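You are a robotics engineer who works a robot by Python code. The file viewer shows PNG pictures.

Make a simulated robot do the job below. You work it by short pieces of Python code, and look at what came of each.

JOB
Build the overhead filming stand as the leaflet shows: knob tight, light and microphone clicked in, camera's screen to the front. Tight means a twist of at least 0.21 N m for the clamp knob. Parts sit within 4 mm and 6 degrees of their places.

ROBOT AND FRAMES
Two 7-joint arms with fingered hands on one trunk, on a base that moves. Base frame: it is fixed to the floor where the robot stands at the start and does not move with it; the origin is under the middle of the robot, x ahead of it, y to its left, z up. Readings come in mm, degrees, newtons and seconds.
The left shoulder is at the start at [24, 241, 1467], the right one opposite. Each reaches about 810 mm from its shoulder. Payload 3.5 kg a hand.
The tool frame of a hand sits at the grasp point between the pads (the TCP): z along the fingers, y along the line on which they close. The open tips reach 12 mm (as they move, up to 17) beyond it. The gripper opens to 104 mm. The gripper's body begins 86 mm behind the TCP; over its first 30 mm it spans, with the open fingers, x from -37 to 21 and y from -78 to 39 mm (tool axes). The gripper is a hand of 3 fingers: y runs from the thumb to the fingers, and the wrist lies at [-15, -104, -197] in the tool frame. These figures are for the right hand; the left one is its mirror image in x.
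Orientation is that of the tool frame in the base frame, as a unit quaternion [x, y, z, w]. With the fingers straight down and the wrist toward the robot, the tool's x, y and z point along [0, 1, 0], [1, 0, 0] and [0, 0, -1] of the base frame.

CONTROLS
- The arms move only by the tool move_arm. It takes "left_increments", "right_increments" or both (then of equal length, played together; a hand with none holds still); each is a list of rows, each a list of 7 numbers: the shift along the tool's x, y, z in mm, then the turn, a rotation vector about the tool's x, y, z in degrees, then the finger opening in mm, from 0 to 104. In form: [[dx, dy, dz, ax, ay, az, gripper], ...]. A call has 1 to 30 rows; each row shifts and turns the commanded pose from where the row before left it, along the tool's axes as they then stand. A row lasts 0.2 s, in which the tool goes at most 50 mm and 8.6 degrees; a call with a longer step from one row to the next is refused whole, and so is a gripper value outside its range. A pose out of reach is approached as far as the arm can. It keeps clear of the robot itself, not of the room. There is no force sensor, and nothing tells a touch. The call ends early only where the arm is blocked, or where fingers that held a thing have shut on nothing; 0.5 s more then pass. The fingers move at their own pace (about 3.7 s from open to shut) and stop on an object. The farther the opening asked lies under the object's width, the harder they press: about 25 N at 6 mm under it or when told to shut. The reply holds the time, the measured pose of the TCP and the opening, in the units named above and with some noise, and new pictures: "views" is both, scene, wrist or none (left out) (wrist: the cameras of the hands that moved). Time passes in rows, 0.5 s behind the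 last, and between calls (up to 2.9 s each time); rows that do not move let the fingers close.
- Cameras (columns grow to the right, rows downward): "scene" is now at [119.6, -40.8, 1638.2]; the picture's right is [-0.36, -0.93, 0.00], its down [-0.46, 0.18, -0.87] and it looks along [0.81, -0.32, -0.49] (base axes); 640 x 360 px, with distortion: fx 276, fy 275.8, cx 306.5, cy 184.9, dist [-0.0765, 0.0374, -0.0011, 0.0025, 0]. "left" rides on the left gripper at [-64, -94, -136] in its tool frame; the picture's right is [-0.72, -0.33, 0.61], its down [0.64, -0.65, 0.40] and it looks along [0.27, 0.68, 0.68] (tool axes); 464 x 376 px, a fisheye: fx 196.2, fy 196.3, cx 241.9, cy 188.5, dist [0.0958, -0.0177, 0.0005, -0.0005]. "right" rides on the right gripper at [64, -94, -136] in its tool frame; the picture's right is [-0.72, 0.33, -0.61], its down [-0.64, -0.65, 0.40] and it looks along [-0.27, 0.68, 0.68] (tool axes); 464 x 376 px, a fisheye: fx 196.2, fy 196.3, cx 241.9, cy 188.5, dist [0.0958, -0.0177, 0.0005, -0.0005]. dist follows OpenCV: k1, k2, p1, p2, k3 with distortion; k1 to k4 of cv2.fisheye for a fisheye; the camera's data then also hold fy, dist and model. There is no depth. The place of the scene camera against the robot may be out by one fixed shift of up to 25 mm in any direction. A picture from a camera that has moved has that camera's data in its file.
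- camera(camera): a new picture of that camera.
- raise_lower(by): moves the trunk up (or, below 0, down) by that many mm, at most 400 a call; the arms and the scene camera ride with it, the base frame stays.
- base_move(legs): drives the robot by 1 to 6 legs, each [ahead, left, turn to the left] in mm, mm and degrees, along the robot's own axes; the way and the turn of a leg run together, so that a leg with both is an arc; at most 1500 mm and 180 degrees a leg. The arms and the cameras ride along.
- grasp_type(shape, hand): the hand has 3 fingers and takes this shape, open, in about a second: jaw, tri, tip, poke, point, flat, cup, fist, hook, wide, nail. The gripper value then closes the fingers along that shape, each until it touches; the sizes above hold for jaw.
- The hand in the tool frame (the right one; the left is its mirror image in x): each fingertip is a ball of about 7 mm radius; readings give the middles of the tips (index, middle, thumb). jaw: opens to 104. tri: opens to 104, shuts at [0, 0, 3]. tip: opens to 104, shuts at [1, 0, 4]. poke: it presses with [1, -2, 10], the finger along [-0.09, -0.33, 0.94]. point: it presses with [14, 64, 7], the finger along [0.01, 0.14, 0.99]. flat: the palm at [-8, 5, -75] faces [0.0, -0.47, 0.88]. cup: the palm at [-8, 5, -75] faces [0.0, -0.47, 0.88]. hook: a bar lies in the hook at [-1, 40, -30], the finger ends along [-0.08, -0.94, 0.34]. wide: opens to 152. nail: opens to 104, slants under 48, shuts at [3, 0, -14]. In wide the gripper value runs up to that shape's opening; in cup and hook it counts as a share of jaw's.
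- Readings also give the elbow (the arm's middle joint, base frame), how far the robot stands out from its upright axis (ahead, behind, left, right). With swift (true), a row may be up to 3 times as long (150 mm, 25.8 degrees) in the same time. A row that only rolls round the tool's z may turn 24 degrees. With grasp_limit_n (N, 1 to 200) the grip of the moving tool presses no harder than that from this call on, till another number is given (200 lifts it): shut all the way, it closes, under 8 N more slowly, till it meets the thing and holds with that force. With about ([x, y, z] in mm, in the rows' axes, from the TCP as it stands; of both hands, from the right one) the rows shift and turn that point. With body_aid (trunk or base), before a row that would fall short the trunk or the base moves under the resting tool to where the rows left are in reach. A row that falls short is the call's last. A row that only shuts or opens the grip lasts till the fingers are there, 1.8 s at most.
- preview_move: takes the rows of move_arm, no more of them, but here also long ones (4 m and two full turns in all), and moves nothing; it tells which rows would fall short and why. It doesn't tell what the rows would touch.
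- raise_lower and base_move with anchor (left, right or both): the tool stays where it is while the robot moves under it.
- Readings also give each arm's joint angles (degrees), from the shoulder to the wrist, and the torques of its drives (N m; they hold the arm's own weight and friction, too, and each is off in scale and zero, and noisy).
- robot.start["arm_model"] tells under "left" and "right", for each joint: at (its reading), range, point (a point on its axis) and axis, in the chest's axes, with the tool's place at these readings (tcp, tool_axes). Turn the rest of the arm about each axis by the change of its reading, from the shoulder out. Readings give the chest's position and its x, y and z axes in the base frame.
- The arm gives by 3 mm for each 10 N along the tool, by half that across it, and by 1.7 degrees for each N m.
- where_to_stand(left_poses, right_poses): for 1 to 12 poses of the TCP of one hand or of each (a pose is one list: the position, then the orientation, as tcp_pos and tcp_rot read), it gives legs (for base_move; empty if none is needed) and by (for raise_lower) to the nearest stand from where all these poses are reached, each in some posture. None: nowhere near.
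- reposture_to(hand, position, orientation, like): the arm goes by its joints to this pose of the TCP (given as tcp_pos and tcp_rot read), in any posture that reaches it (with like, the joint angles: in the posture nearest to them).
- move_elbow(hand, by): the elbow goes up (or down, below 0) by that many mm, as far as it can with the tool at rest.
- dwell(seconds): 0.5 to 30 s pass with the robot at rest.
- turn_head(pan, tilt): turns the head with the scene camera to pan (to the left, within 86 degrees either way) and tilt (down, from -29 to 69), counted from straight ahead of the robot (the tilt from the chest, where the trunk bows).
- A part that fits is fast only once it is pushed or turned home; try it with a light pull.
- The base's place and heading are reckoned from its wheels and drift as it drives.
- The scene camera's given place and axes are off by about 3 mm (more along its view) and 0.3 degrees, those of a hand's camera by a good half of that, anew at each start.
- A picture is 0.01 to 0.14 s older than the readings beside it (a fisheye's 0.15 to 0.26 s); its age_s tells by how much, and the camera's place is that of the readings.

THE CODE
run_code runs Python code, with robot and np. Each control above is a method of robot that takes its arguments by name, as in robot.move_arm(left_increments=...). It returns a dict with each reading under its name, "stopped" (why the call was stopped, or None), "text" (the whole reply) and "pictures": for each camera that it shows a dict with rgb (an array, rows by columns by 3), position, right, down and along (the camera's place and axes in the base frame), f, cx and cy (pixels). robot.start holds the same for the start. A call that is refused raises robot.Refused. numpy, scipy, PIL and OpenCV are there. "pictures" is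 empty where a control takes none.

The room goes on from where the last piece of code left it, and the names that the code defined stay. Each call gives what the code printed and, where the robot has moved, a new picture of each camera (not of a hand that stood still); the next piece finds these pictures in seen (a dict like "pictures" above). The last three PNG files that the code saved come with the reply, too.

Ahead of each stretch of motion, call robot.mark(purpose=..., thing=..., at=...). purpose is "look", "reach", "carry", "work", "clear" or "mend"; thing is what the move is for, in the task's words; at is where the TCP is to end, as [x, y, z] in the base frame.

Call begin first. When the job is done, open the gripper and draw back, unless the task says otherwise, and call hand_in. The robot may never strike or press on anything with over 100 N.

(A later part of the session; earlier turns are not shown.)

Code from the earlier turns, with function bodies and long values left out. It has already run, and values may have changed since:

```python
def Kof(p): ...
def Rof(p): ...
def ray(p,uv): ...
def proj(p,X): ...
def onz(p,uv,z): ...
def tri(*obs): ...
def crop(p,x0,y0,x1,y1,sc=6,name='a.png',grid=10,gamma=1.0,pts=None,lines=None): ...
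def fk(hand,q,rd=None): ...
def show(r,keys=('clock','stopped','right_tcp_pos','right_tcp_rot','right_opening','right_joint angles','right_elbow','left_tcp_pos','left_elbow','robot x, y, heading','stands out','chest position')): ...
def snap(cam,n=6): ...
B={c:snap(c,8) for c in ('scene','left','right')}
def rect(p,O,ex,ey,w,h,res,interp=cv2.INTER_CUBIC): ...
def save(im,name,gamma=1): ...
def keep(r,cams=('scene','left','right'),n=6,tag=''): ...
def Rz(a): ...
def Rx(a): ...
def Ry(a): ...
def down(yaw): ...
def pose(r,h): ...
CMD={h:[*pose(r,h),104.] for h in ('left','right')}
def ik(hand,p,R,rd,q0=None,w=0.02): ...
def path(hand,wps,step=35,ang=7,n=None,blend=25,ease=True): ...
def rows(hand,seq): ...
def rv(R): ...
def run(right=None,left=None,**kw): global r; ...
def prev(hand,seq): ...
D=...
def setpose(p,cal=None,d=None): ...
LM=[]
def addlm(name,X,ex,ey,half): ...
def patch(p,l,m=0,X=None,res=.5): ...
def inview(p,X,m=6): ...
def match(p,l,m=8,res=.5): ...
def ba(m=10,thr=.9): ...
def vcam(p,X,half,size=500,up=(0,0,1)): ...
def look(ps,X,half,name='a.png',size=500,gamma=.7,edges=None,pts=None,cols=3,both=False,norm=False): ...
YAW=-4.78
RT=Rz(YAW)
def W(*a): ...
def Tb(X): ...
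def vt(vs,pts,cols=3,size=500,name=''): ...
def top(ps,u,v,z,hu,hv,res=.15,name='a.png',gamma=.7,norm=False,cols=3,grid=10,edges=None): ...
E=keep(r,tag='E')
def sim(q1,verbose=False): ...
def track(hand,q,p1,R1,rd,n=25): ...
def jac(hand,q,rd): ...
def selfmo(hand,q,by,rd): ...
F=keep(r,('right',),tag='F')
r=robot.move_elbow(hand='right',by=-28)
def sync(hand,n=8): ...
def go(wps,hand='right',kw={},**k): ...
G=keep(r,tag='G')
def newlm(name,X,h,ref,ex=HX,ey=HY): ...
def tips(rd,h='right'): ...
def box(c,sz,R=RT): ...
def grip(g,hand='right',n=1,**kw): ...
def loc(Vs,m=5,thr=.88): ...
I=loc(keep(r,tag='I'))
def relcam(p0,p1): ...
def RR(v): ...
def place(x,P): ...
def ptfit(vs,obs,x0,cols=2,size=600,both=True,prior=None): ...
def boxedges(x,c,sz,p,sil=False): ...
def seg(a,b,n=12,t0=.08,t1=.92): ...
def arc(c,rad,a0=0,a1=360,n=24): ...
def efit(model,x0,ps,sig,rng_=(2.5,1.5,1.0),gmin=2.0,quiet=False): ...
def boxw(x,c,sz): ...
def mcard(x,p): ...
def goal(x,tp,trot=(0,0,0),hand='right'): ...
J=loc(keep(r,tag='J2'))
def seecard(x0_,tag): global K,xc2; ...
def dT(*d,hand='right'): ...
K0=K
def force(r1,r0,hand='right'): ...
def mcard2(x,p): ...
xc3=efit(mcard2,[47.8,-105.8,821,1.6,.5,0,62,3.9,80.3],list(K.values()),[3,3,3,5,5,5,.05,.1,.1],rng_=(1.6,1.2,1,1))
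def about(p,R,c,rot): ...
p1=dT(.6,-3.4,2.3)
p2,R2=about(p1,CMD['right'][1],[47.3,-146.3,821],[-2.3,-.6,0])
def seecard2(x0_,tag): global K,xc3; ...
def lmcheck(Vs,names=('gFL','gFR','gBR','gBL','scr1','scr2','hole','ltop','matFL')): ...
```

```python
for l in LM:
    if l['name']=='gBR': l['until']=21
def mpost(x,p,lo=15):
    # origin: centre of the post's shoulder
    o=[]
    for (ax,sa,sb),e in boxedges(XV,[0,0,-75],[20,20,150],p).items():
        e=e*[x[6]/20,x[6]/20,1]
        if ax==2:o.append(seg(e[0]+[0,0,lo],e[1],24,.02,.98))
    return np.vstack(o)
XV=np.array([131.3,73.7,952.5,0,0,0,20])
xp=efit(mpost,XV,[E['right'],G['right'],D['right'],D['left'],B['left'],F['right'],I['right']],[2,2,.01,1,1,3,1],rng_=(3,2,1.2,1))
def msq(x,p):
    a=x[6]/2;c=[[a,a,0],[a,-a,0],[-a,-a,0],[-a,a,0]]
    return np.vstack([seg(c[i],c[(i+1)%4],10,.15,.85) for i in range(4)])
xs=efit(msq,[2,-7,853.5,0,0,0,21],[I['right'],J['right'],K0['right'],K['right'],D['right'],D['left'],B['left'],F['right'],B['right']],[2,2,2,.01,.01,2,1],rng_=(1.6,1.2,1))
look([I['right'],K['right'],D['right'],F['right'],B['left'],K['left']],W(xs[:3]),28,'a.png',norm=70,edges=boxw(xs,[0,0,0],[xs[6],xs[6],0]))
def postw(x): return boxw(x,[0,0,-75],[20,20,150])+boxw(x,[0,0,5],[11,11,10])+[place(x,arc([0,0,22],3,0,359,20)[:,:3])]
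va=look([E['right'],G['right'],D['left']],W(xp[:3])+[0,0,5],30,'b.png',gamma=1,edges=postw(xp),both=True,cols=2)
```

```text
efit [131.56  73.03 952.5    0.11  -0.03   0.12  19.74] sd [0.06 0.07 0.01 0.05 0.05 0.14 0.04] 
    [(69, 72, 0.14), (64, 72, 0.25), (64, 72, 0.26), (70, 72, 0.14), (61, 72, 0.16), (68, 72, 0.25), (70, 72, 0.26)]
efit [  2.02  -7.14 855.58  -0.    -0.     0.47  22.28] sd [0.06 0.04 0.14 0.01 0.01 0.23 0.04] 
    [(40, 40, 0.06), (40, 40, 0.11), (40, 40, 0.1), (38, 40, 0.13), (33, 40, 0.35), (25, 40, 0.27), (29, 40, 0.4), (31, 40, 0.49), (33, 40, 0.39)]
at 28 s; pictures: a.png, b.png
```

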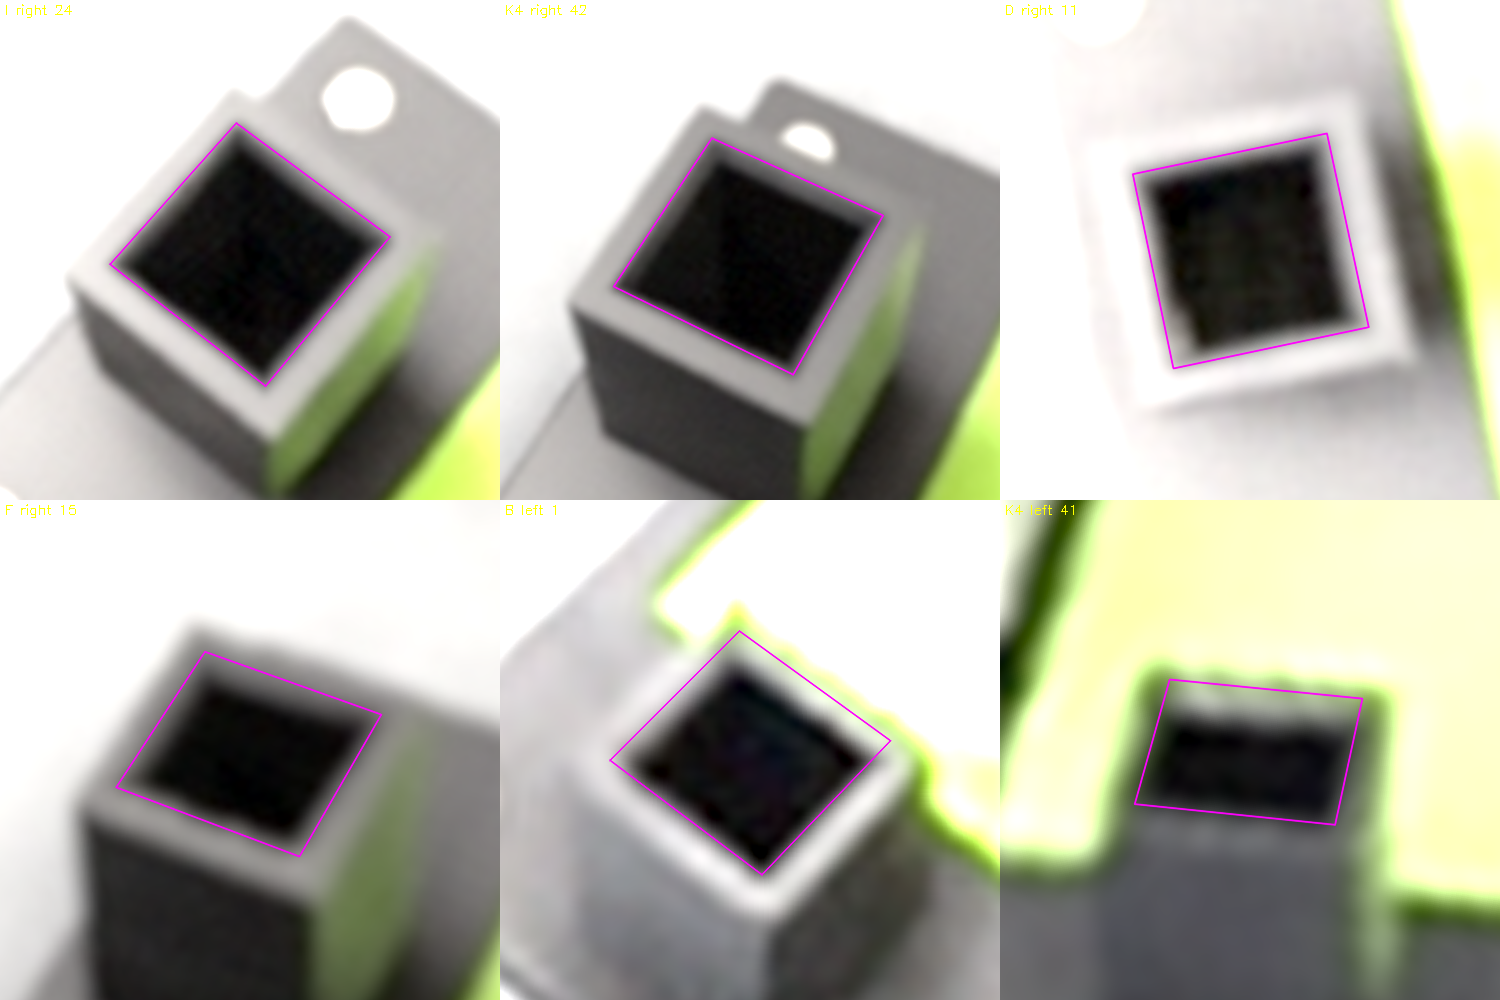

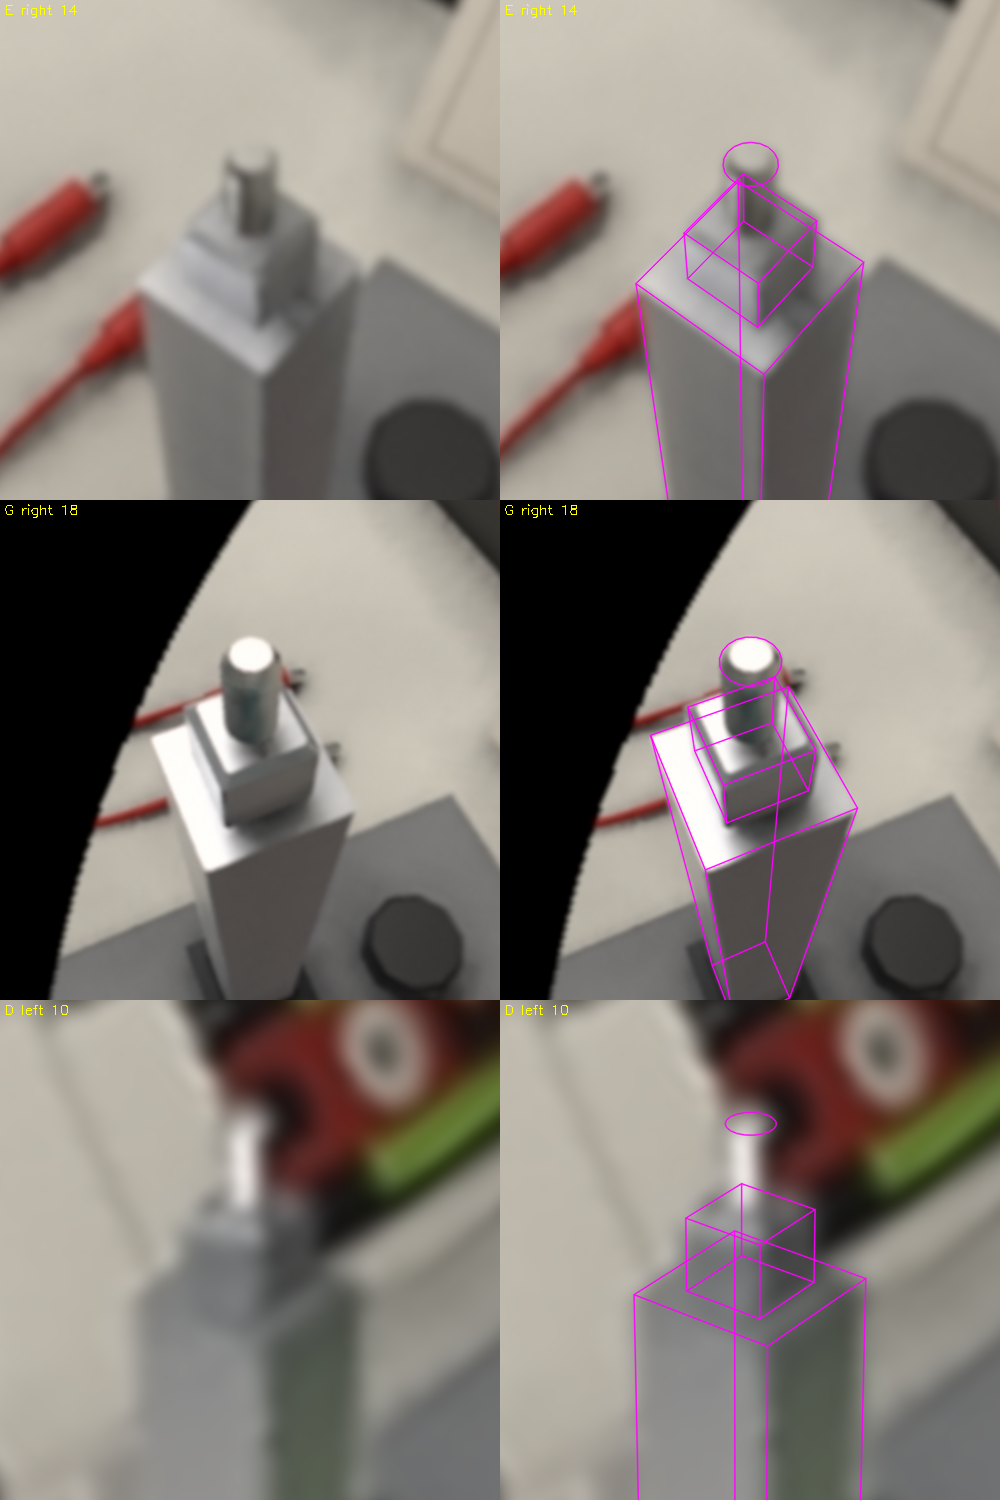

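```python
robot.mark(purpose='clear',thing='reflector card',at=W(50,-105,900).tolist())
grip(22)
robot.mark(purpose='reach',thing='post',at=W(132,75.3,949).tolist())
go([(W(49,-107,905),None,30),(W(130,25,962),down(YAW),44),(W(132,74.5,954),None,44)],step=32,ang=5,blend=20)
M1=loc(keep(r,tag='M1'))
def tcpv(p):
    "TCP as the hand camera's fix on the landmarks gives it"
    t,R=pose(p['rd'],p['cam']);q=dict(p);setpose(q,None,np.zeros(6));Rr=Rof(p)@Rof(q).T
    return Rr@(t-q['position'])+p['position'],Rr@R
print(Tb(tcpv(M1['right'])[0]))
look([M1['right'],M1['left'],M1['scene']],W(xp[:3])+[0,0,5],45,'a.png',gamma=1,edges=postw(xp),pts=tips(r),both=True,cols=2);
```

```text
t 29.0 stopped None {"right joints allow a turn about the tool's z of": [220.0, -20.0]}
right at [ 761.5 -510.9  859.1] err [-0.61  0.15 -0.47] rot err [-0.   -0.01  0.01] open 22.7 elbow [359.7, -546.6, 1109.7]
  q [5.9, 56.4, -26.8, 104.6, 26.5, -37.0, 35.4] tau [4.94, 7.25, 5.36, 2.29, -0.37, 0.59, -0.14] tips [[5.1, 18.6, 4.2], [-10.8, 17.6, 3.8], [0.1, -18.6, 2.8]] chest [432.1, -65.8, 1287.8]
t 31.4 stopped None {"right joints allow a turn about the tool's z of": [60.0, -140.0]}
right at [ 858.9 -334.3  953.9] err [-1.15  1.96 -0.1 ] rot err [-0.16  0.01 -0.16] open 42.6 elbow [520.6, -475.2, 1073.6]
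  q [38.4, 30.0, -43.3, 107.6, 23.8, -80.4, 37.6] tau [7.8, 2.02, 4.36, 3.17, -0.66, 0.57, -0.17] tips [[5.7, 28.8, 3.0], [-10.6, 28.5, 4.1], [-0.9, -29.0, 3.3]] chest [432.1, -65.8, 1287.9]
  T [130.69  76.36 953.9 ] cmd [132.   74.5 954. ]
loc scene 27 [ 0.03  0.14 -0.16 -0.01 -0.01  0.01] 0.06
loc left 17 [ 0.6  -0.04 -0.64  0.07  0.12  0.14] 0.14
loc right 11 [ 0.81  0.58  0.46 -0.13  0.1  -0.  ] 0.13
[130.7   74.83 953.93]
at 31 s; pictures: scene, right, a.png
```

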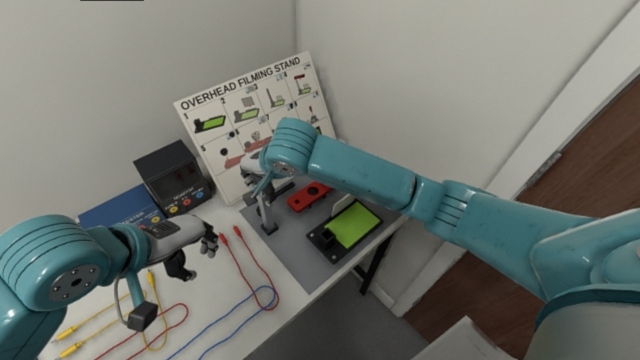

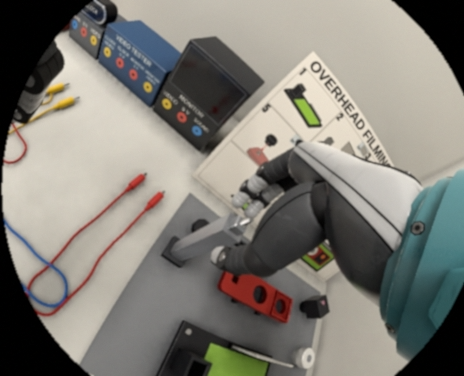

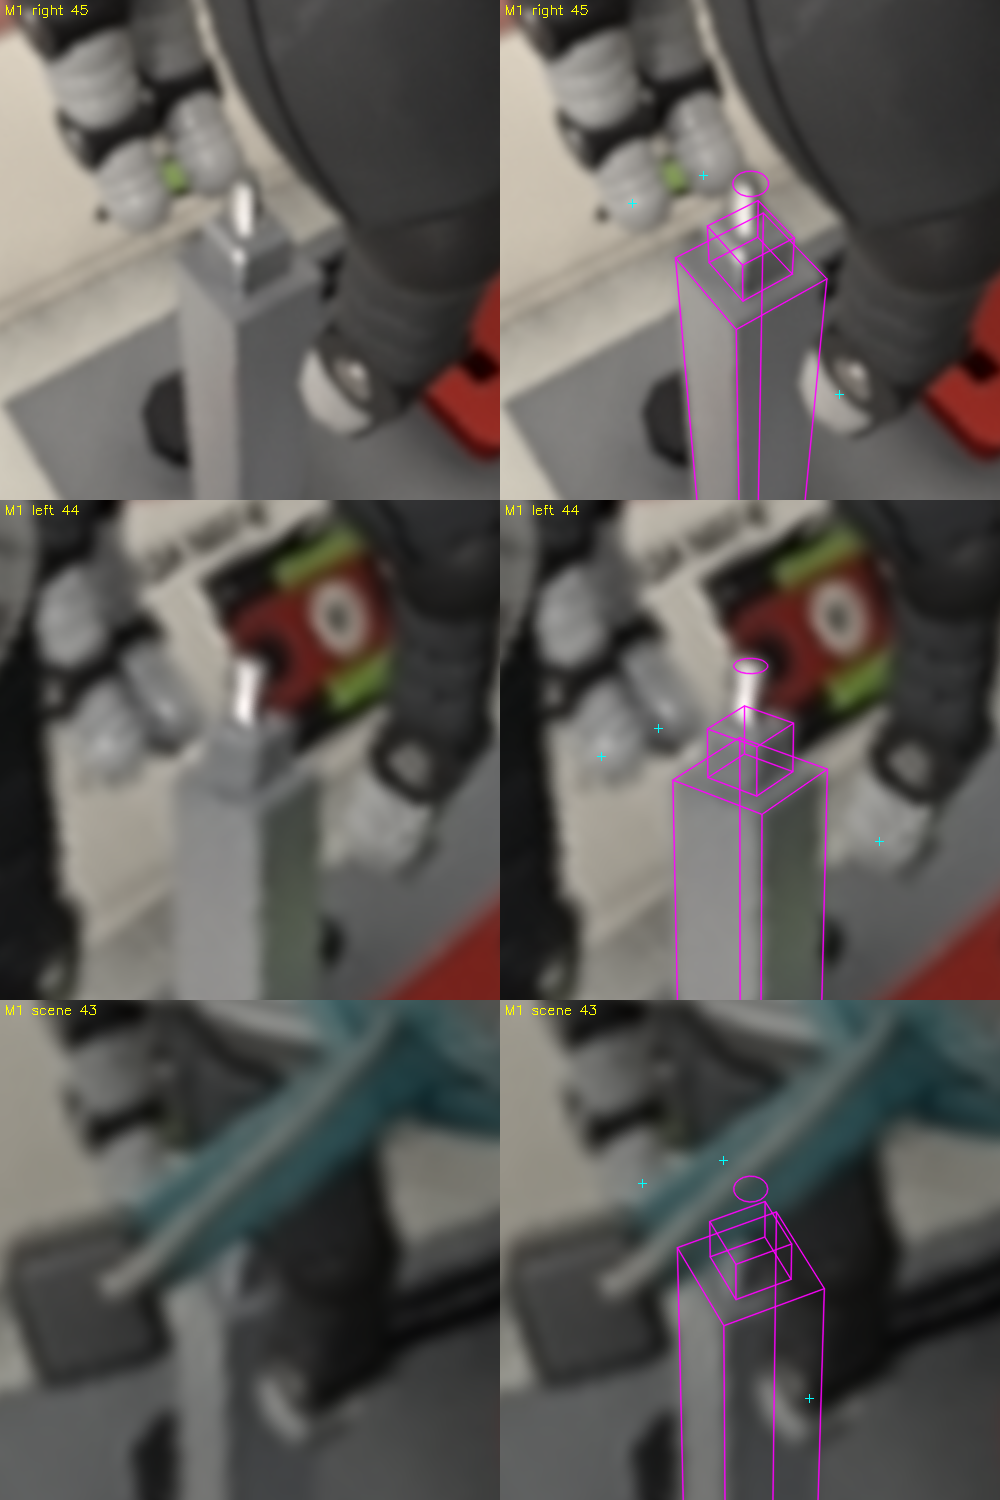

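```python
sq=path('right',[(dT(1.0,.4,-5.5),None,32)],n=2);sq+=[(sq[-1][0],sq[-1][1],12)]*2
run(right=sq)
M2=loc(keep(r,tag='M2'))
def tipsv(p): 
    t,R=tcpv(p);return t+np.array(p['rd'][p['cam']+'_fingertips'])@R.T
print(Tb(tcpv(M2['right'])[0]),Tb(tipsv(M2['right'])))
look([M2['right'],M2['left']],W(xp[:3])+[0,0,0],40,'a.png',gamma=1,edges=postw(xp),pts=tipsv(M2['right']),both=True,cols=2)
look([M2['right'],M2['left'],M2['scene']],W(xp[:3])+[0,0,-70],100,'b.png',gamma=1,edges=postw(xp),size=600);
```

```text
t 33.3 stopped None {"right joints allow a turn about the tool's z of": [80.0, -140.0]}
right at [ 860.9 -333.9  948.1] err [-0.18  2.04 -0.4 ] rot err [-0.08 -0.08 -0.16] open 19.3 elbow [519.6, -473.9, 1070.6]
  q [38.0, 29.9, -43.5, 106.8, 23.4, -79.4, 37.5] tau [8.43, 2.26, 4.35, 2.31, -0.45, 0.32, -0.2] tips [[6.4, 14.7, 2.6], [-10.9, 17.3, 2.8], [0.2, -13.4, 1.4]] chest [432.0, -65.7, 1287.9]
loc scene 28 [ 0.1   0.07 -0.1  -0.   -0.01  0.01] 0.05
loc left 18 [ 0.59 -0.2  -0.56  0.09  0.11  0.12] 0.13
loc right 11 [-0.01  0.16 -0.44 -0.04  0.01  0.12] 0.13
[132.14  76.92 948.27] [[146.88  83.25 945.69]
 [149.39  65.94 945.5 ]
 [118.75  77.18 946.85]]
at 33 s; pictures: scene, right, a.png, b.png
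```

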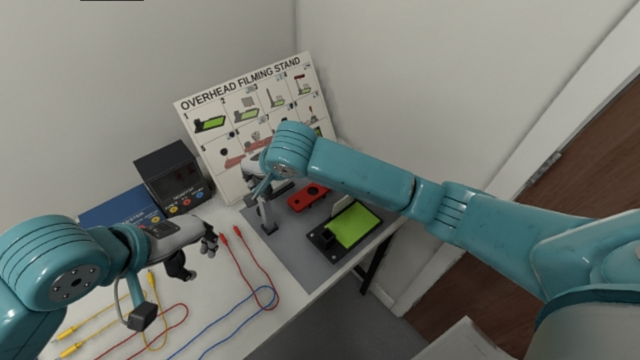

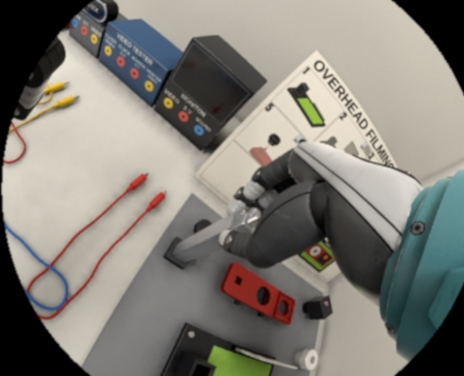

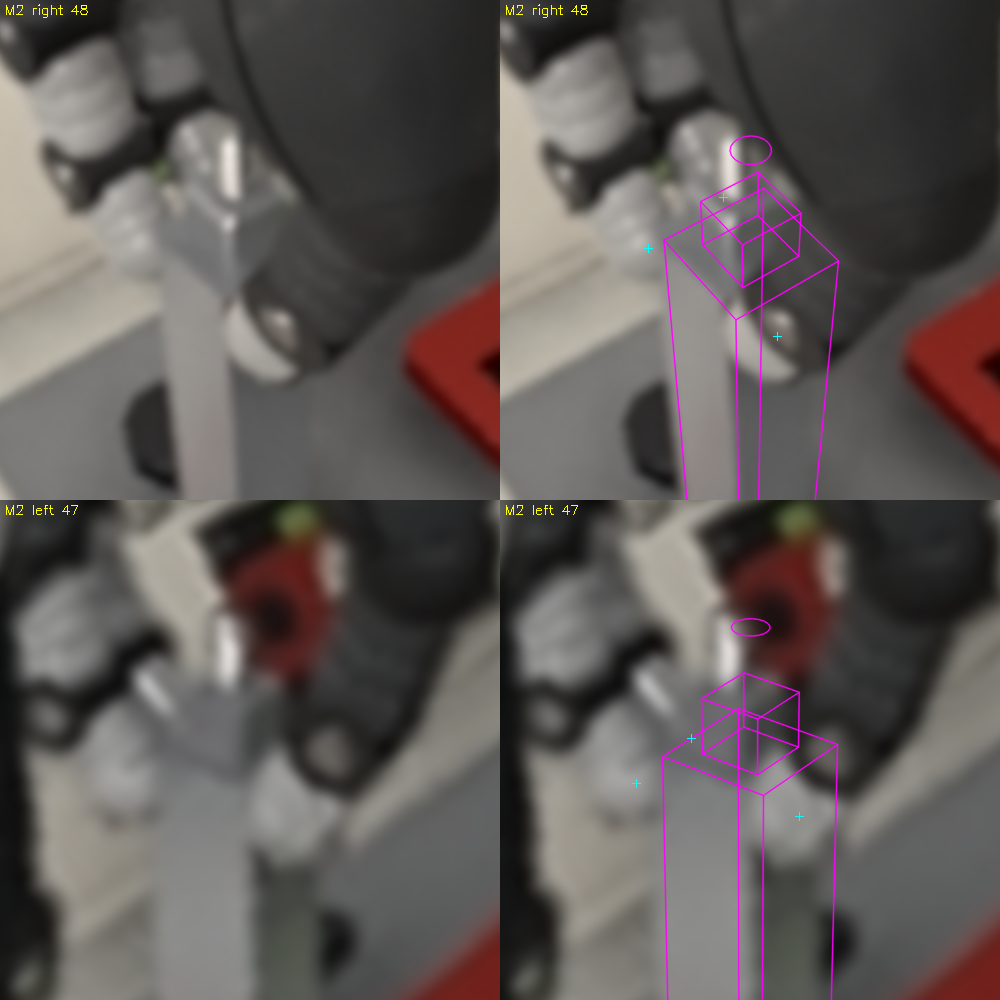

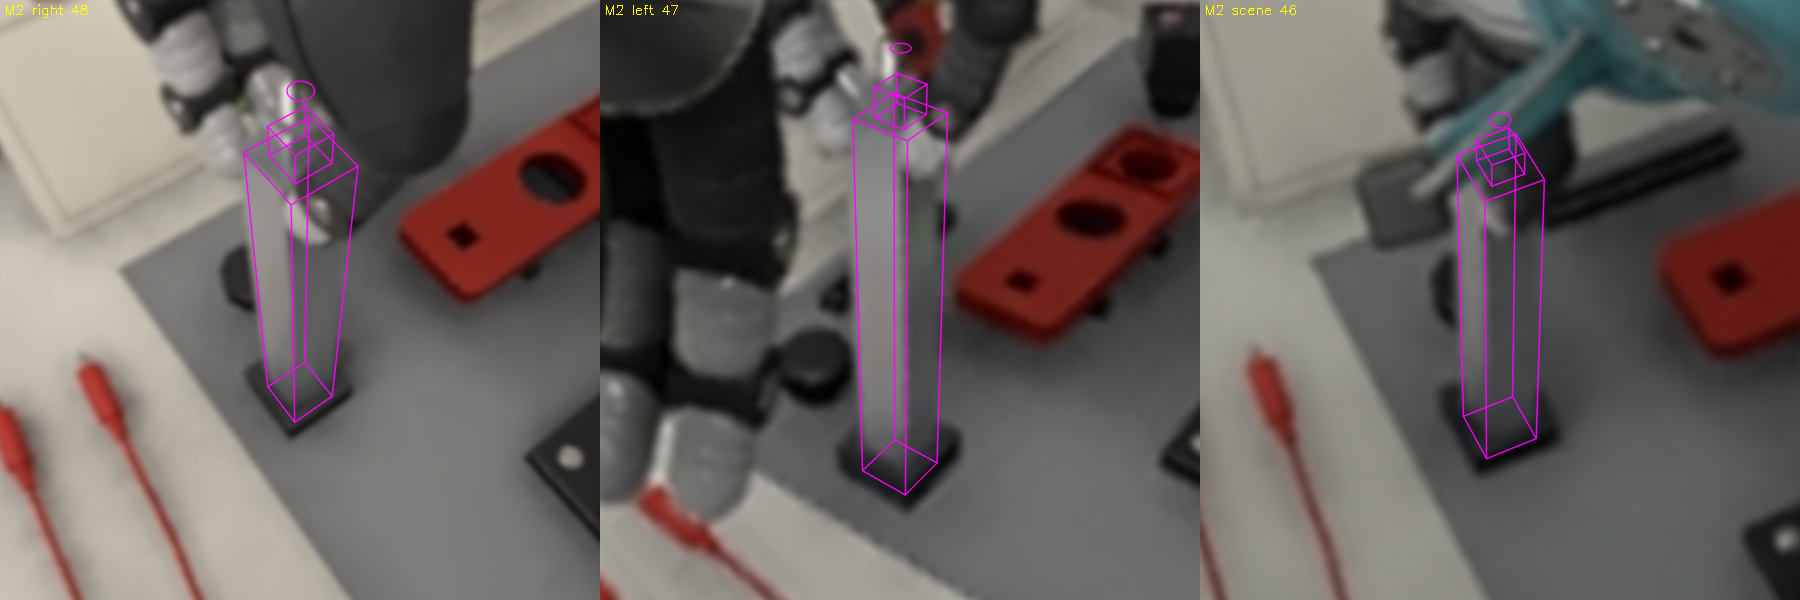

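```python
robot.mark(purpose='carry',thing='post',at=W(1,-4,959).tolist())
go([(dT(-1,0,30),None,12)],step=10)
M3=loc(keep(r,tag='M3'))
x0_=xp.copy();x0_[:3]+=[2,0,30]
va=look([M3['right'],M3['left'],M3['scene']],W(x0_[:3])+[0,0,-70],100,'b.png',gamma=1,edges=postw(x0_),size=600,both=True,cols=2);
```

```text
t 34.6 stopped None {"right joints allow a turn about the tool's z of": [80.0, -150.0]}
right at [ 860.1 -335.3  977.7] err [ 0.02  0.56 -0.8 ] rot err [ 0.    0.   -0.16] open 18.5 elbow [528.3, -478.0, 1081.1]
  q [40.6, 30.0, -42.0, 109.3, 25.9, -84.0, 37.2] tau [9.77, 1.75, 5.33, 3.19, -0.66, 0.59, -0.2] tips [[6.5, 14.8, 4.0], [-10.9, 17.3, 2.8], [0.2, -13.4, 1.4]] chest [432.2, -65.8, 1287.9]
  T [131.97  75.46 977.7 ] cmd [132.   74.9 978.5]
loc scene 23 [ 0.03  0.11 -0.11 -0.01 -0.01  0.01] 0.05
loc left 15 [ 0.6  -0.29 -0.51  0.09  0.11  0.12] 0.13
loc right 14 [-0.68  0.85  0.83 -0.25 -0.05  0.1 ] 0.23
at 35 s; pictures: scene, right, b.png
```

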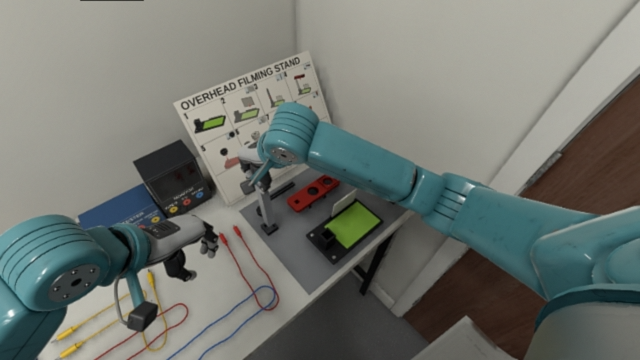

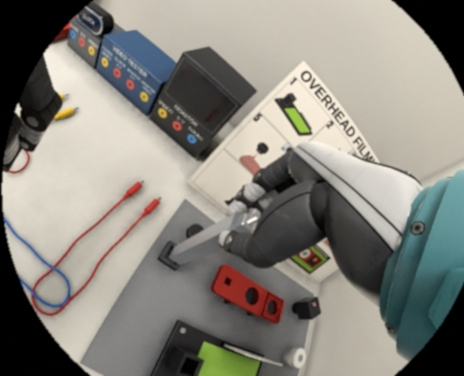

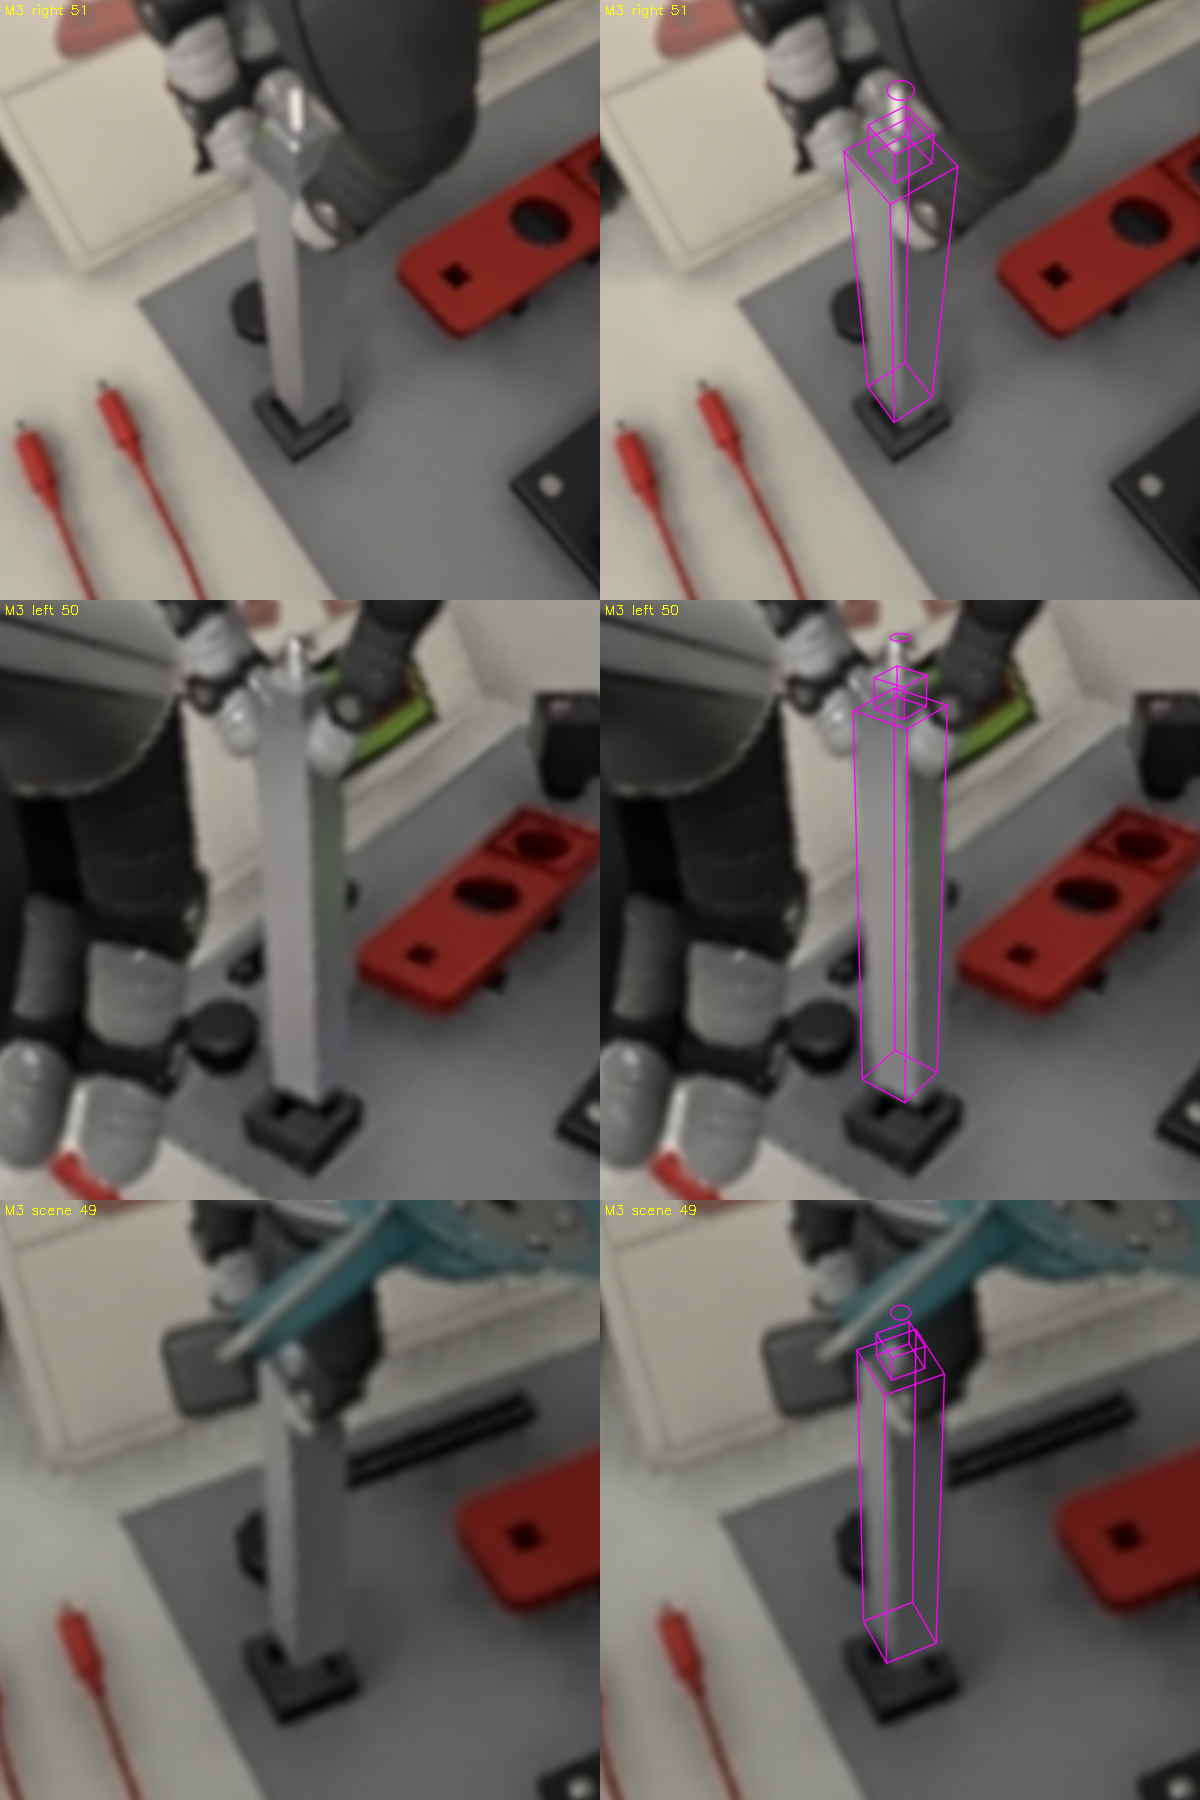

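```python
# origin: centre of the post's foot
xq=ptfit(va,[([-10,10,0],(303,424)),([-10,10,0],(321,1104)),([-10,10,0],(298,1666)),([10,10,0],(276,1080)),([10,10,0],(277,391)),([-10,-10,0],(341,396)),([0,0,172],(297,91)),([0,0,172],(297,637)),([10,10,150],(250,712)),([10,10,150],(246,155)),([-10,10,150],(292,200))],[130,71,832,0,1.5,0])
def mpost2(x,p,lo=0):
    a=x[6]/2;o=[];hi=135
    for (ax,sa,sb),e in boxedges(XV,[0,0,75],[20,20,150],p).items():
        e=e*[a/10,a/10,1]
        if ax==2:
            h=hi if (sa>0 and sb>0) else (120 if sb>0 else 80)
            o.append(seg(e[0]+[0,0,lo],[*e[1][:2],h],24,.03,.98))
        elif e[0,2]==0 and lo==0:o.append(seg(e[0],e[1],8,.2,.8))
    return np.vstack(o)
XV=np.r_[xq,19.8]
xq=efit(mpost2,XV,list(M3.values()),[2,2,2,2,2,5,.2],rng_=(1.6,1.2,1))
def postw2(x): return boxw(x,[0,0,75],[20,20,150])+boxw(x,[0,0,155],[12,12,10])+[place(x,arc([0,0,172.5],2.7,0,359,20)[:,:3])]
look([M3['right'],M3['left'],M3['scene']],W(xq[:3])+[0,0,80],100,'b.png',gamma=1,edges=postw2(xq),size=600);
```

```text
ptfit [130.39  70.24 831.96  -0.85   1.47   2.5 ] res [ 2.  1. -3. -2.  1.  2. -2.  1.  0. -1.  1.  1.  0. -2. -0.  1.  2.  1. -2. -2.  0.  3.]
efit [129.73  71.99 831.94   0.27   2.29   3.65  19.68] sd [0.2  0.16 0.41 0.15 0.21 0.31 0.09] 
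    [(81, 88, 0.1), (77, 88, 0.1), (78, 88, 0.1)]
at 35 s; pictures: b.png
```

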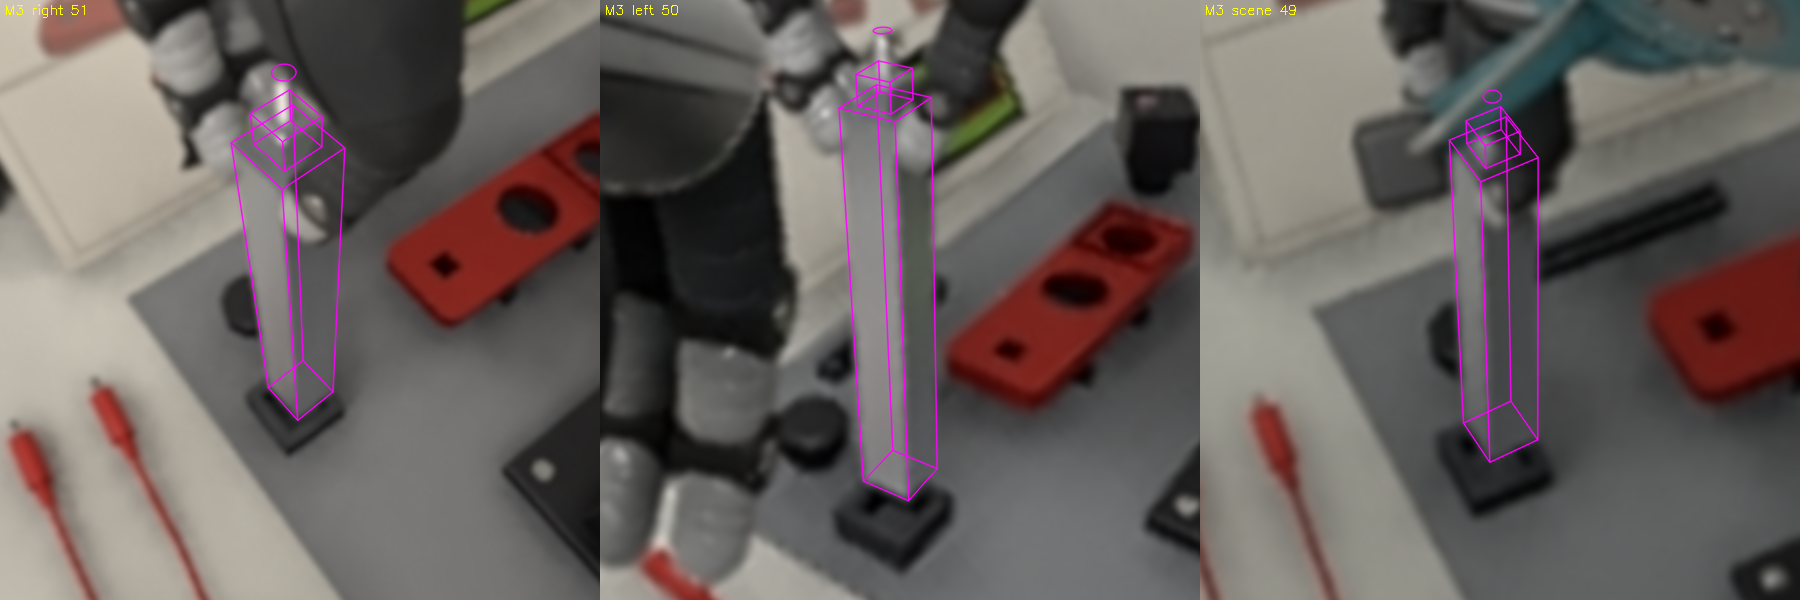

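```python
SK=np.array([2.0,-7.1,855.])
xq[:6]=[130,71.3,832,-.1,2.0,3.4]
pa,Ra=goal(xq,SK+[12,8,22]);pb,Rb=goal(xq,SK+[0,0,6])
print(track('right',r['right_joint angles'],pb,Rb,r))
go([(dT(-15,-10,35),None,12),(pa,Ra,12),(pb,Rb,12)],step=22,blend=18)
def seepost(x0_,tag,lo=0):
    global M4,xq,XV
    M4=loc(keep(r,tag=tag));XV=np.r_[x0_,19.8]
    xq=efit(lambda x,p:mpost2(x,p,lo),XV,list(M4.values()),[2,2,2,2,2,5,.2],rng_=(2.2,1.6,1.2,1))
    v=look([M4['right'],M4['left'],M4['scene']],W(xq[:3])+[0,0,80],100,'b.png',gamma=1,edges=postw2(xq),size=600)
    return look([M4['right'],M4['left'],M4['scene']],W(SK),30,'a.png',gamma=.6,edges=postw2(xq)+box(W(SK),[22,22,0]),size=500,both=True,cols=2)
va=seepost(np.r_[SK+[0,0,6],0,0,0],'M4')
```

```text
(array([ 17.9 ,  58.2 , -24.95, 139.66,  34.12, -81.23,  47.35]), np.float64(0.0008313660623833994), array([ 390.27, -561.97, 1128.35]))
t 37.0 stopped None {"right joints allow a turn about the tool's z of": [40.0, -230.0]}
right at [ 722.7 -402.9 1008.2] err [1.62 0.24 0.71] rot err [0.09 0.46 0.15] open 18.8 elbow [392.6, -559.4, 1128.7]
  q [18.0, 57.4, -24.5, 139.4, 34.5, -82.1, 46.6] tau [5.97, 5.22, 4.79, 2.18, -0.98, 0.53, -0.19] tips [[6.5, 14.8, 4.0], [-10.9, 17.3, 2.8], [0.2, -13.4, 1.4]] chest [432.3, -65.9, 1287.8]
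  T [   0.68   -3.35 1008.2 ] cmd [  -0.91   -3.73 1007.49]
loc scene 33 [ 0.06  0.09 -0.1  -0.   -0.    0.01] 0.04
loc left 21 [ 0.65 -0.28 -0.69  0.13  0.12  0.11] 0.1
loc right 23 [ 0.38  0.02 -0.47  0.04  0.02  0.12] 0.07
efit [  1.21  -6.53 863.31   0.62   0.89  -0.47  19.83] sd [0.14 0.16 0.37 0.13 0.13 0.33 0.08] 
    [(84, 88, 0.15), (74, 88, 0.19), (84, 88, 0.2)]
at 37 s; pictures: scene, right, b.png, a.png
```

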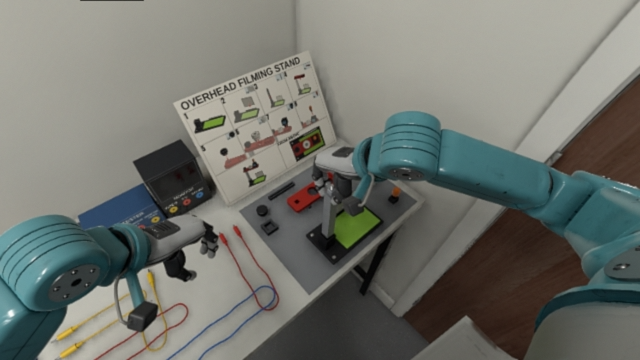

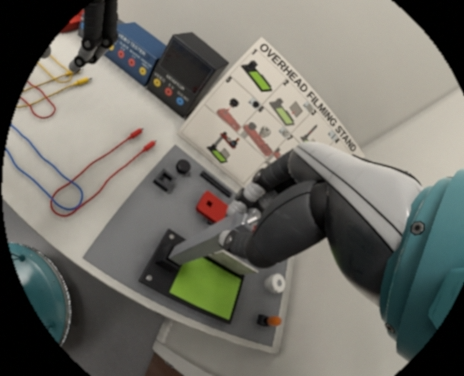

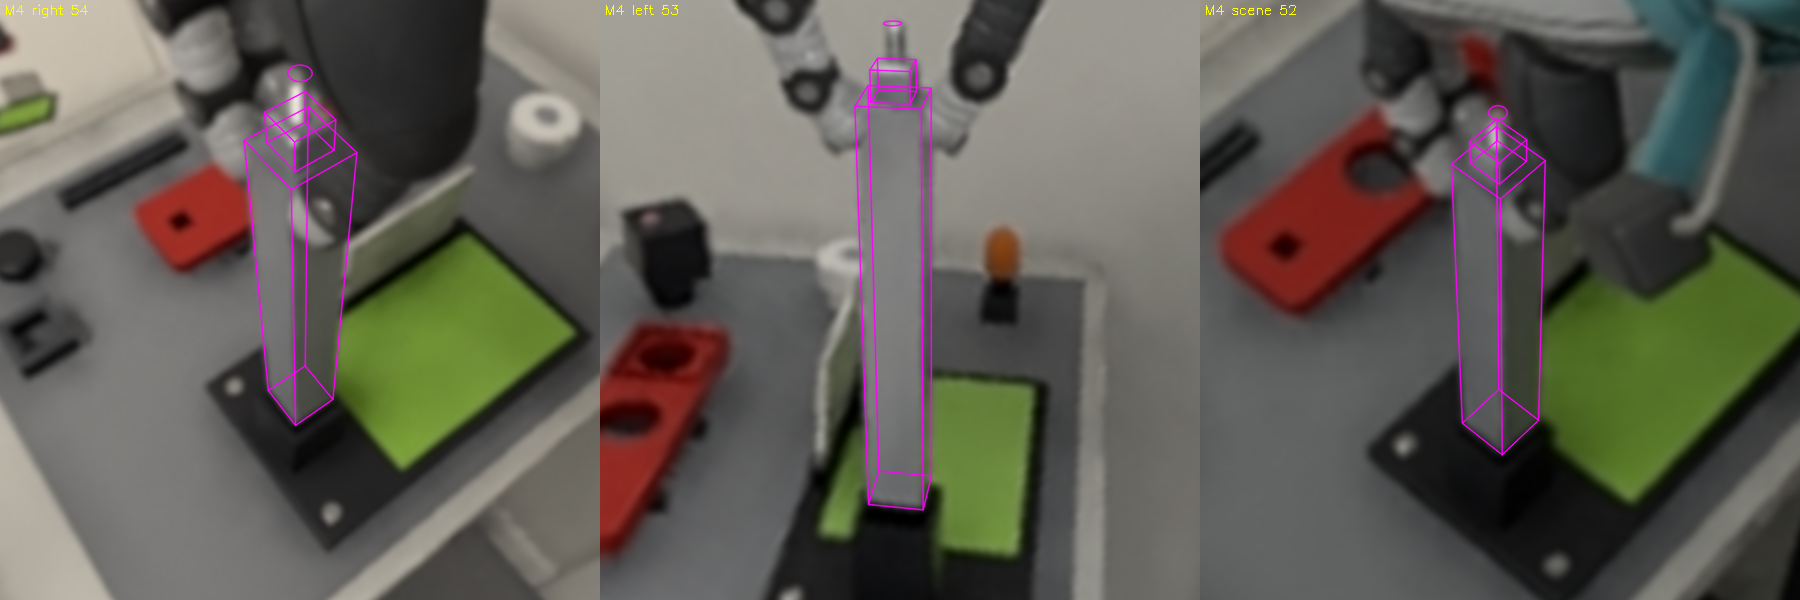

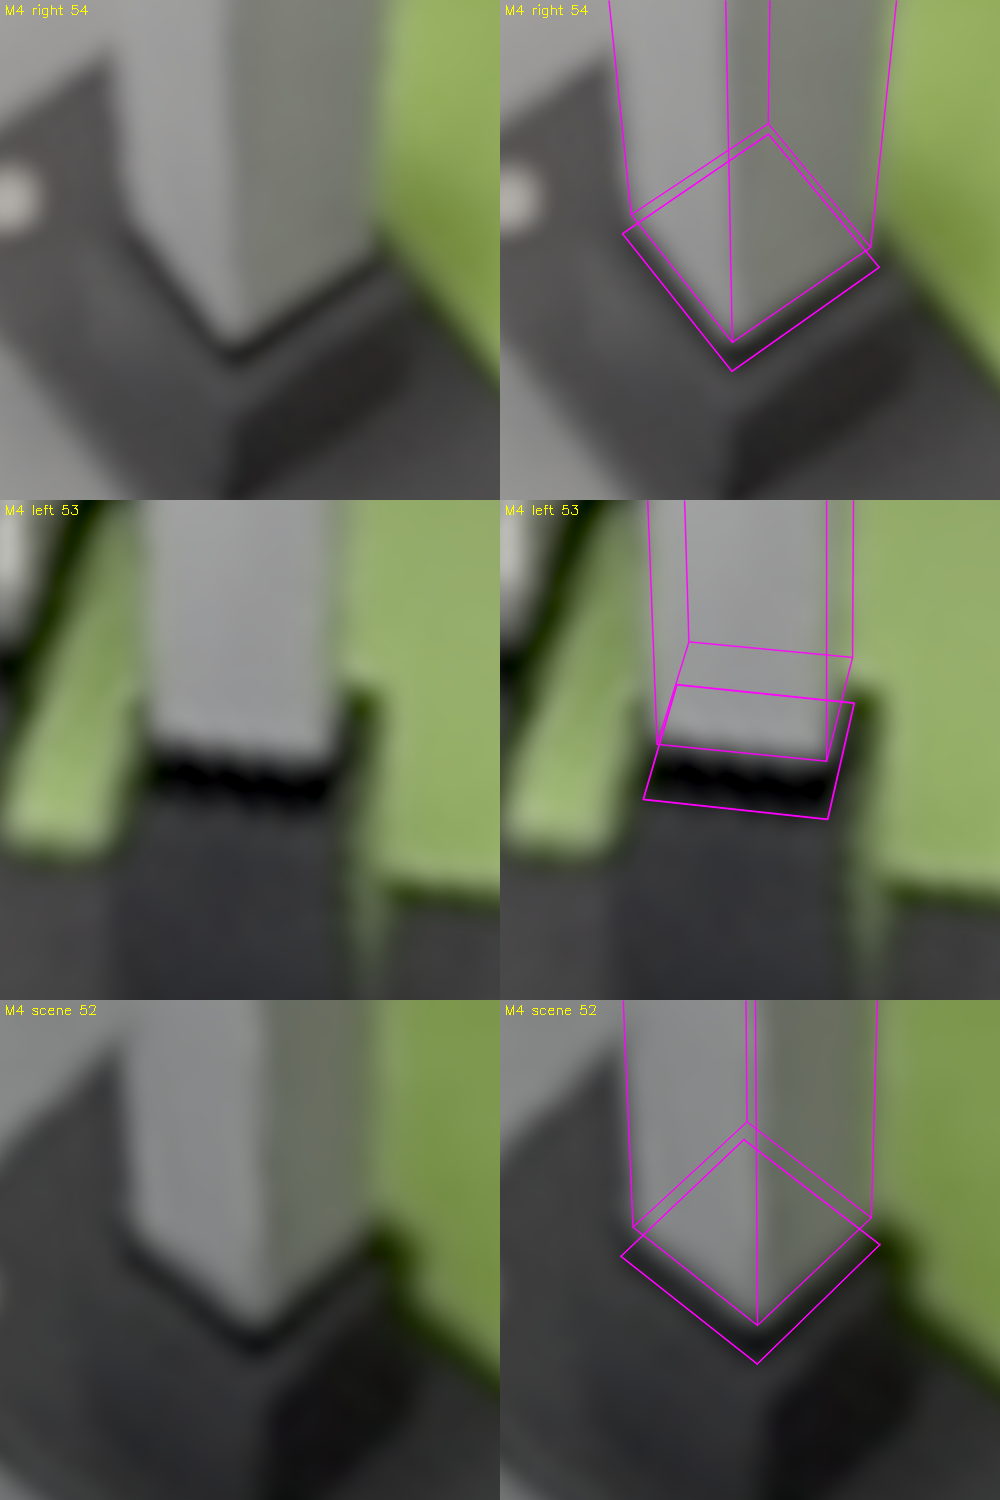

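```python
x_=xq.copy();x_[3:6]=[.4,.6,-.4]
pb,Rb=goal(x_,SK+[0,0,1.5]);go([(pb,Rb,12)],n=2)
rfree=r
va=seepost(np.r_[SK+[0,0,1.5],0,0,0],'M5')
```

```text
t 37.8 stopped None {"right joints allow a turn about the tool's z of": [40.0, -240.0]}
right at [ 721.  -402.8 1000.9] err [ 0.62 -0.13  0.27] rot err [ 0.39 -0.02 -0.33] open 18.6 elbow [385.6, -559.1, 1123.9]
  q [16.0, 57.5, -24.8, 139.6, 31.9, -80.1, 47.0] tau [5.64, 5.19, 4.63, 1.63, -0.93, 0.64, -0.17] tips [[3.9, 15.5, 3.0], [-11.6, 16.2, 3.2], [0.7, -13.2, 1.2]] chest [432.0, -65.9, 1287.8]
  T [  -1.02   -3.4  1000.9 ] cmd [  -1.65   -3.32 1000.63]
loc scene 33 [ 0.08  0.08 -0.13  0.   -0.01  0.  ] 0.04
loc left 25 [ 0.49 -0.06 -0.43  0.08  0.12  0.11] 0.09
loc right 23 [-0.6   0.26 -0.89 -0.12 -0.06  0.04] 0.07
efit [  2.26  -6.36 856.47   0.4   -0.16  -0.08  19.73] sd [0.15 0.14 0.32 0.12 0.13 0.34 0.08] 
    [(85, 88, 0.21), (69, 88, 0.14), (86, 88, 0.12)]
at 38 s; pictures: scene, right, b.png, a.png
```

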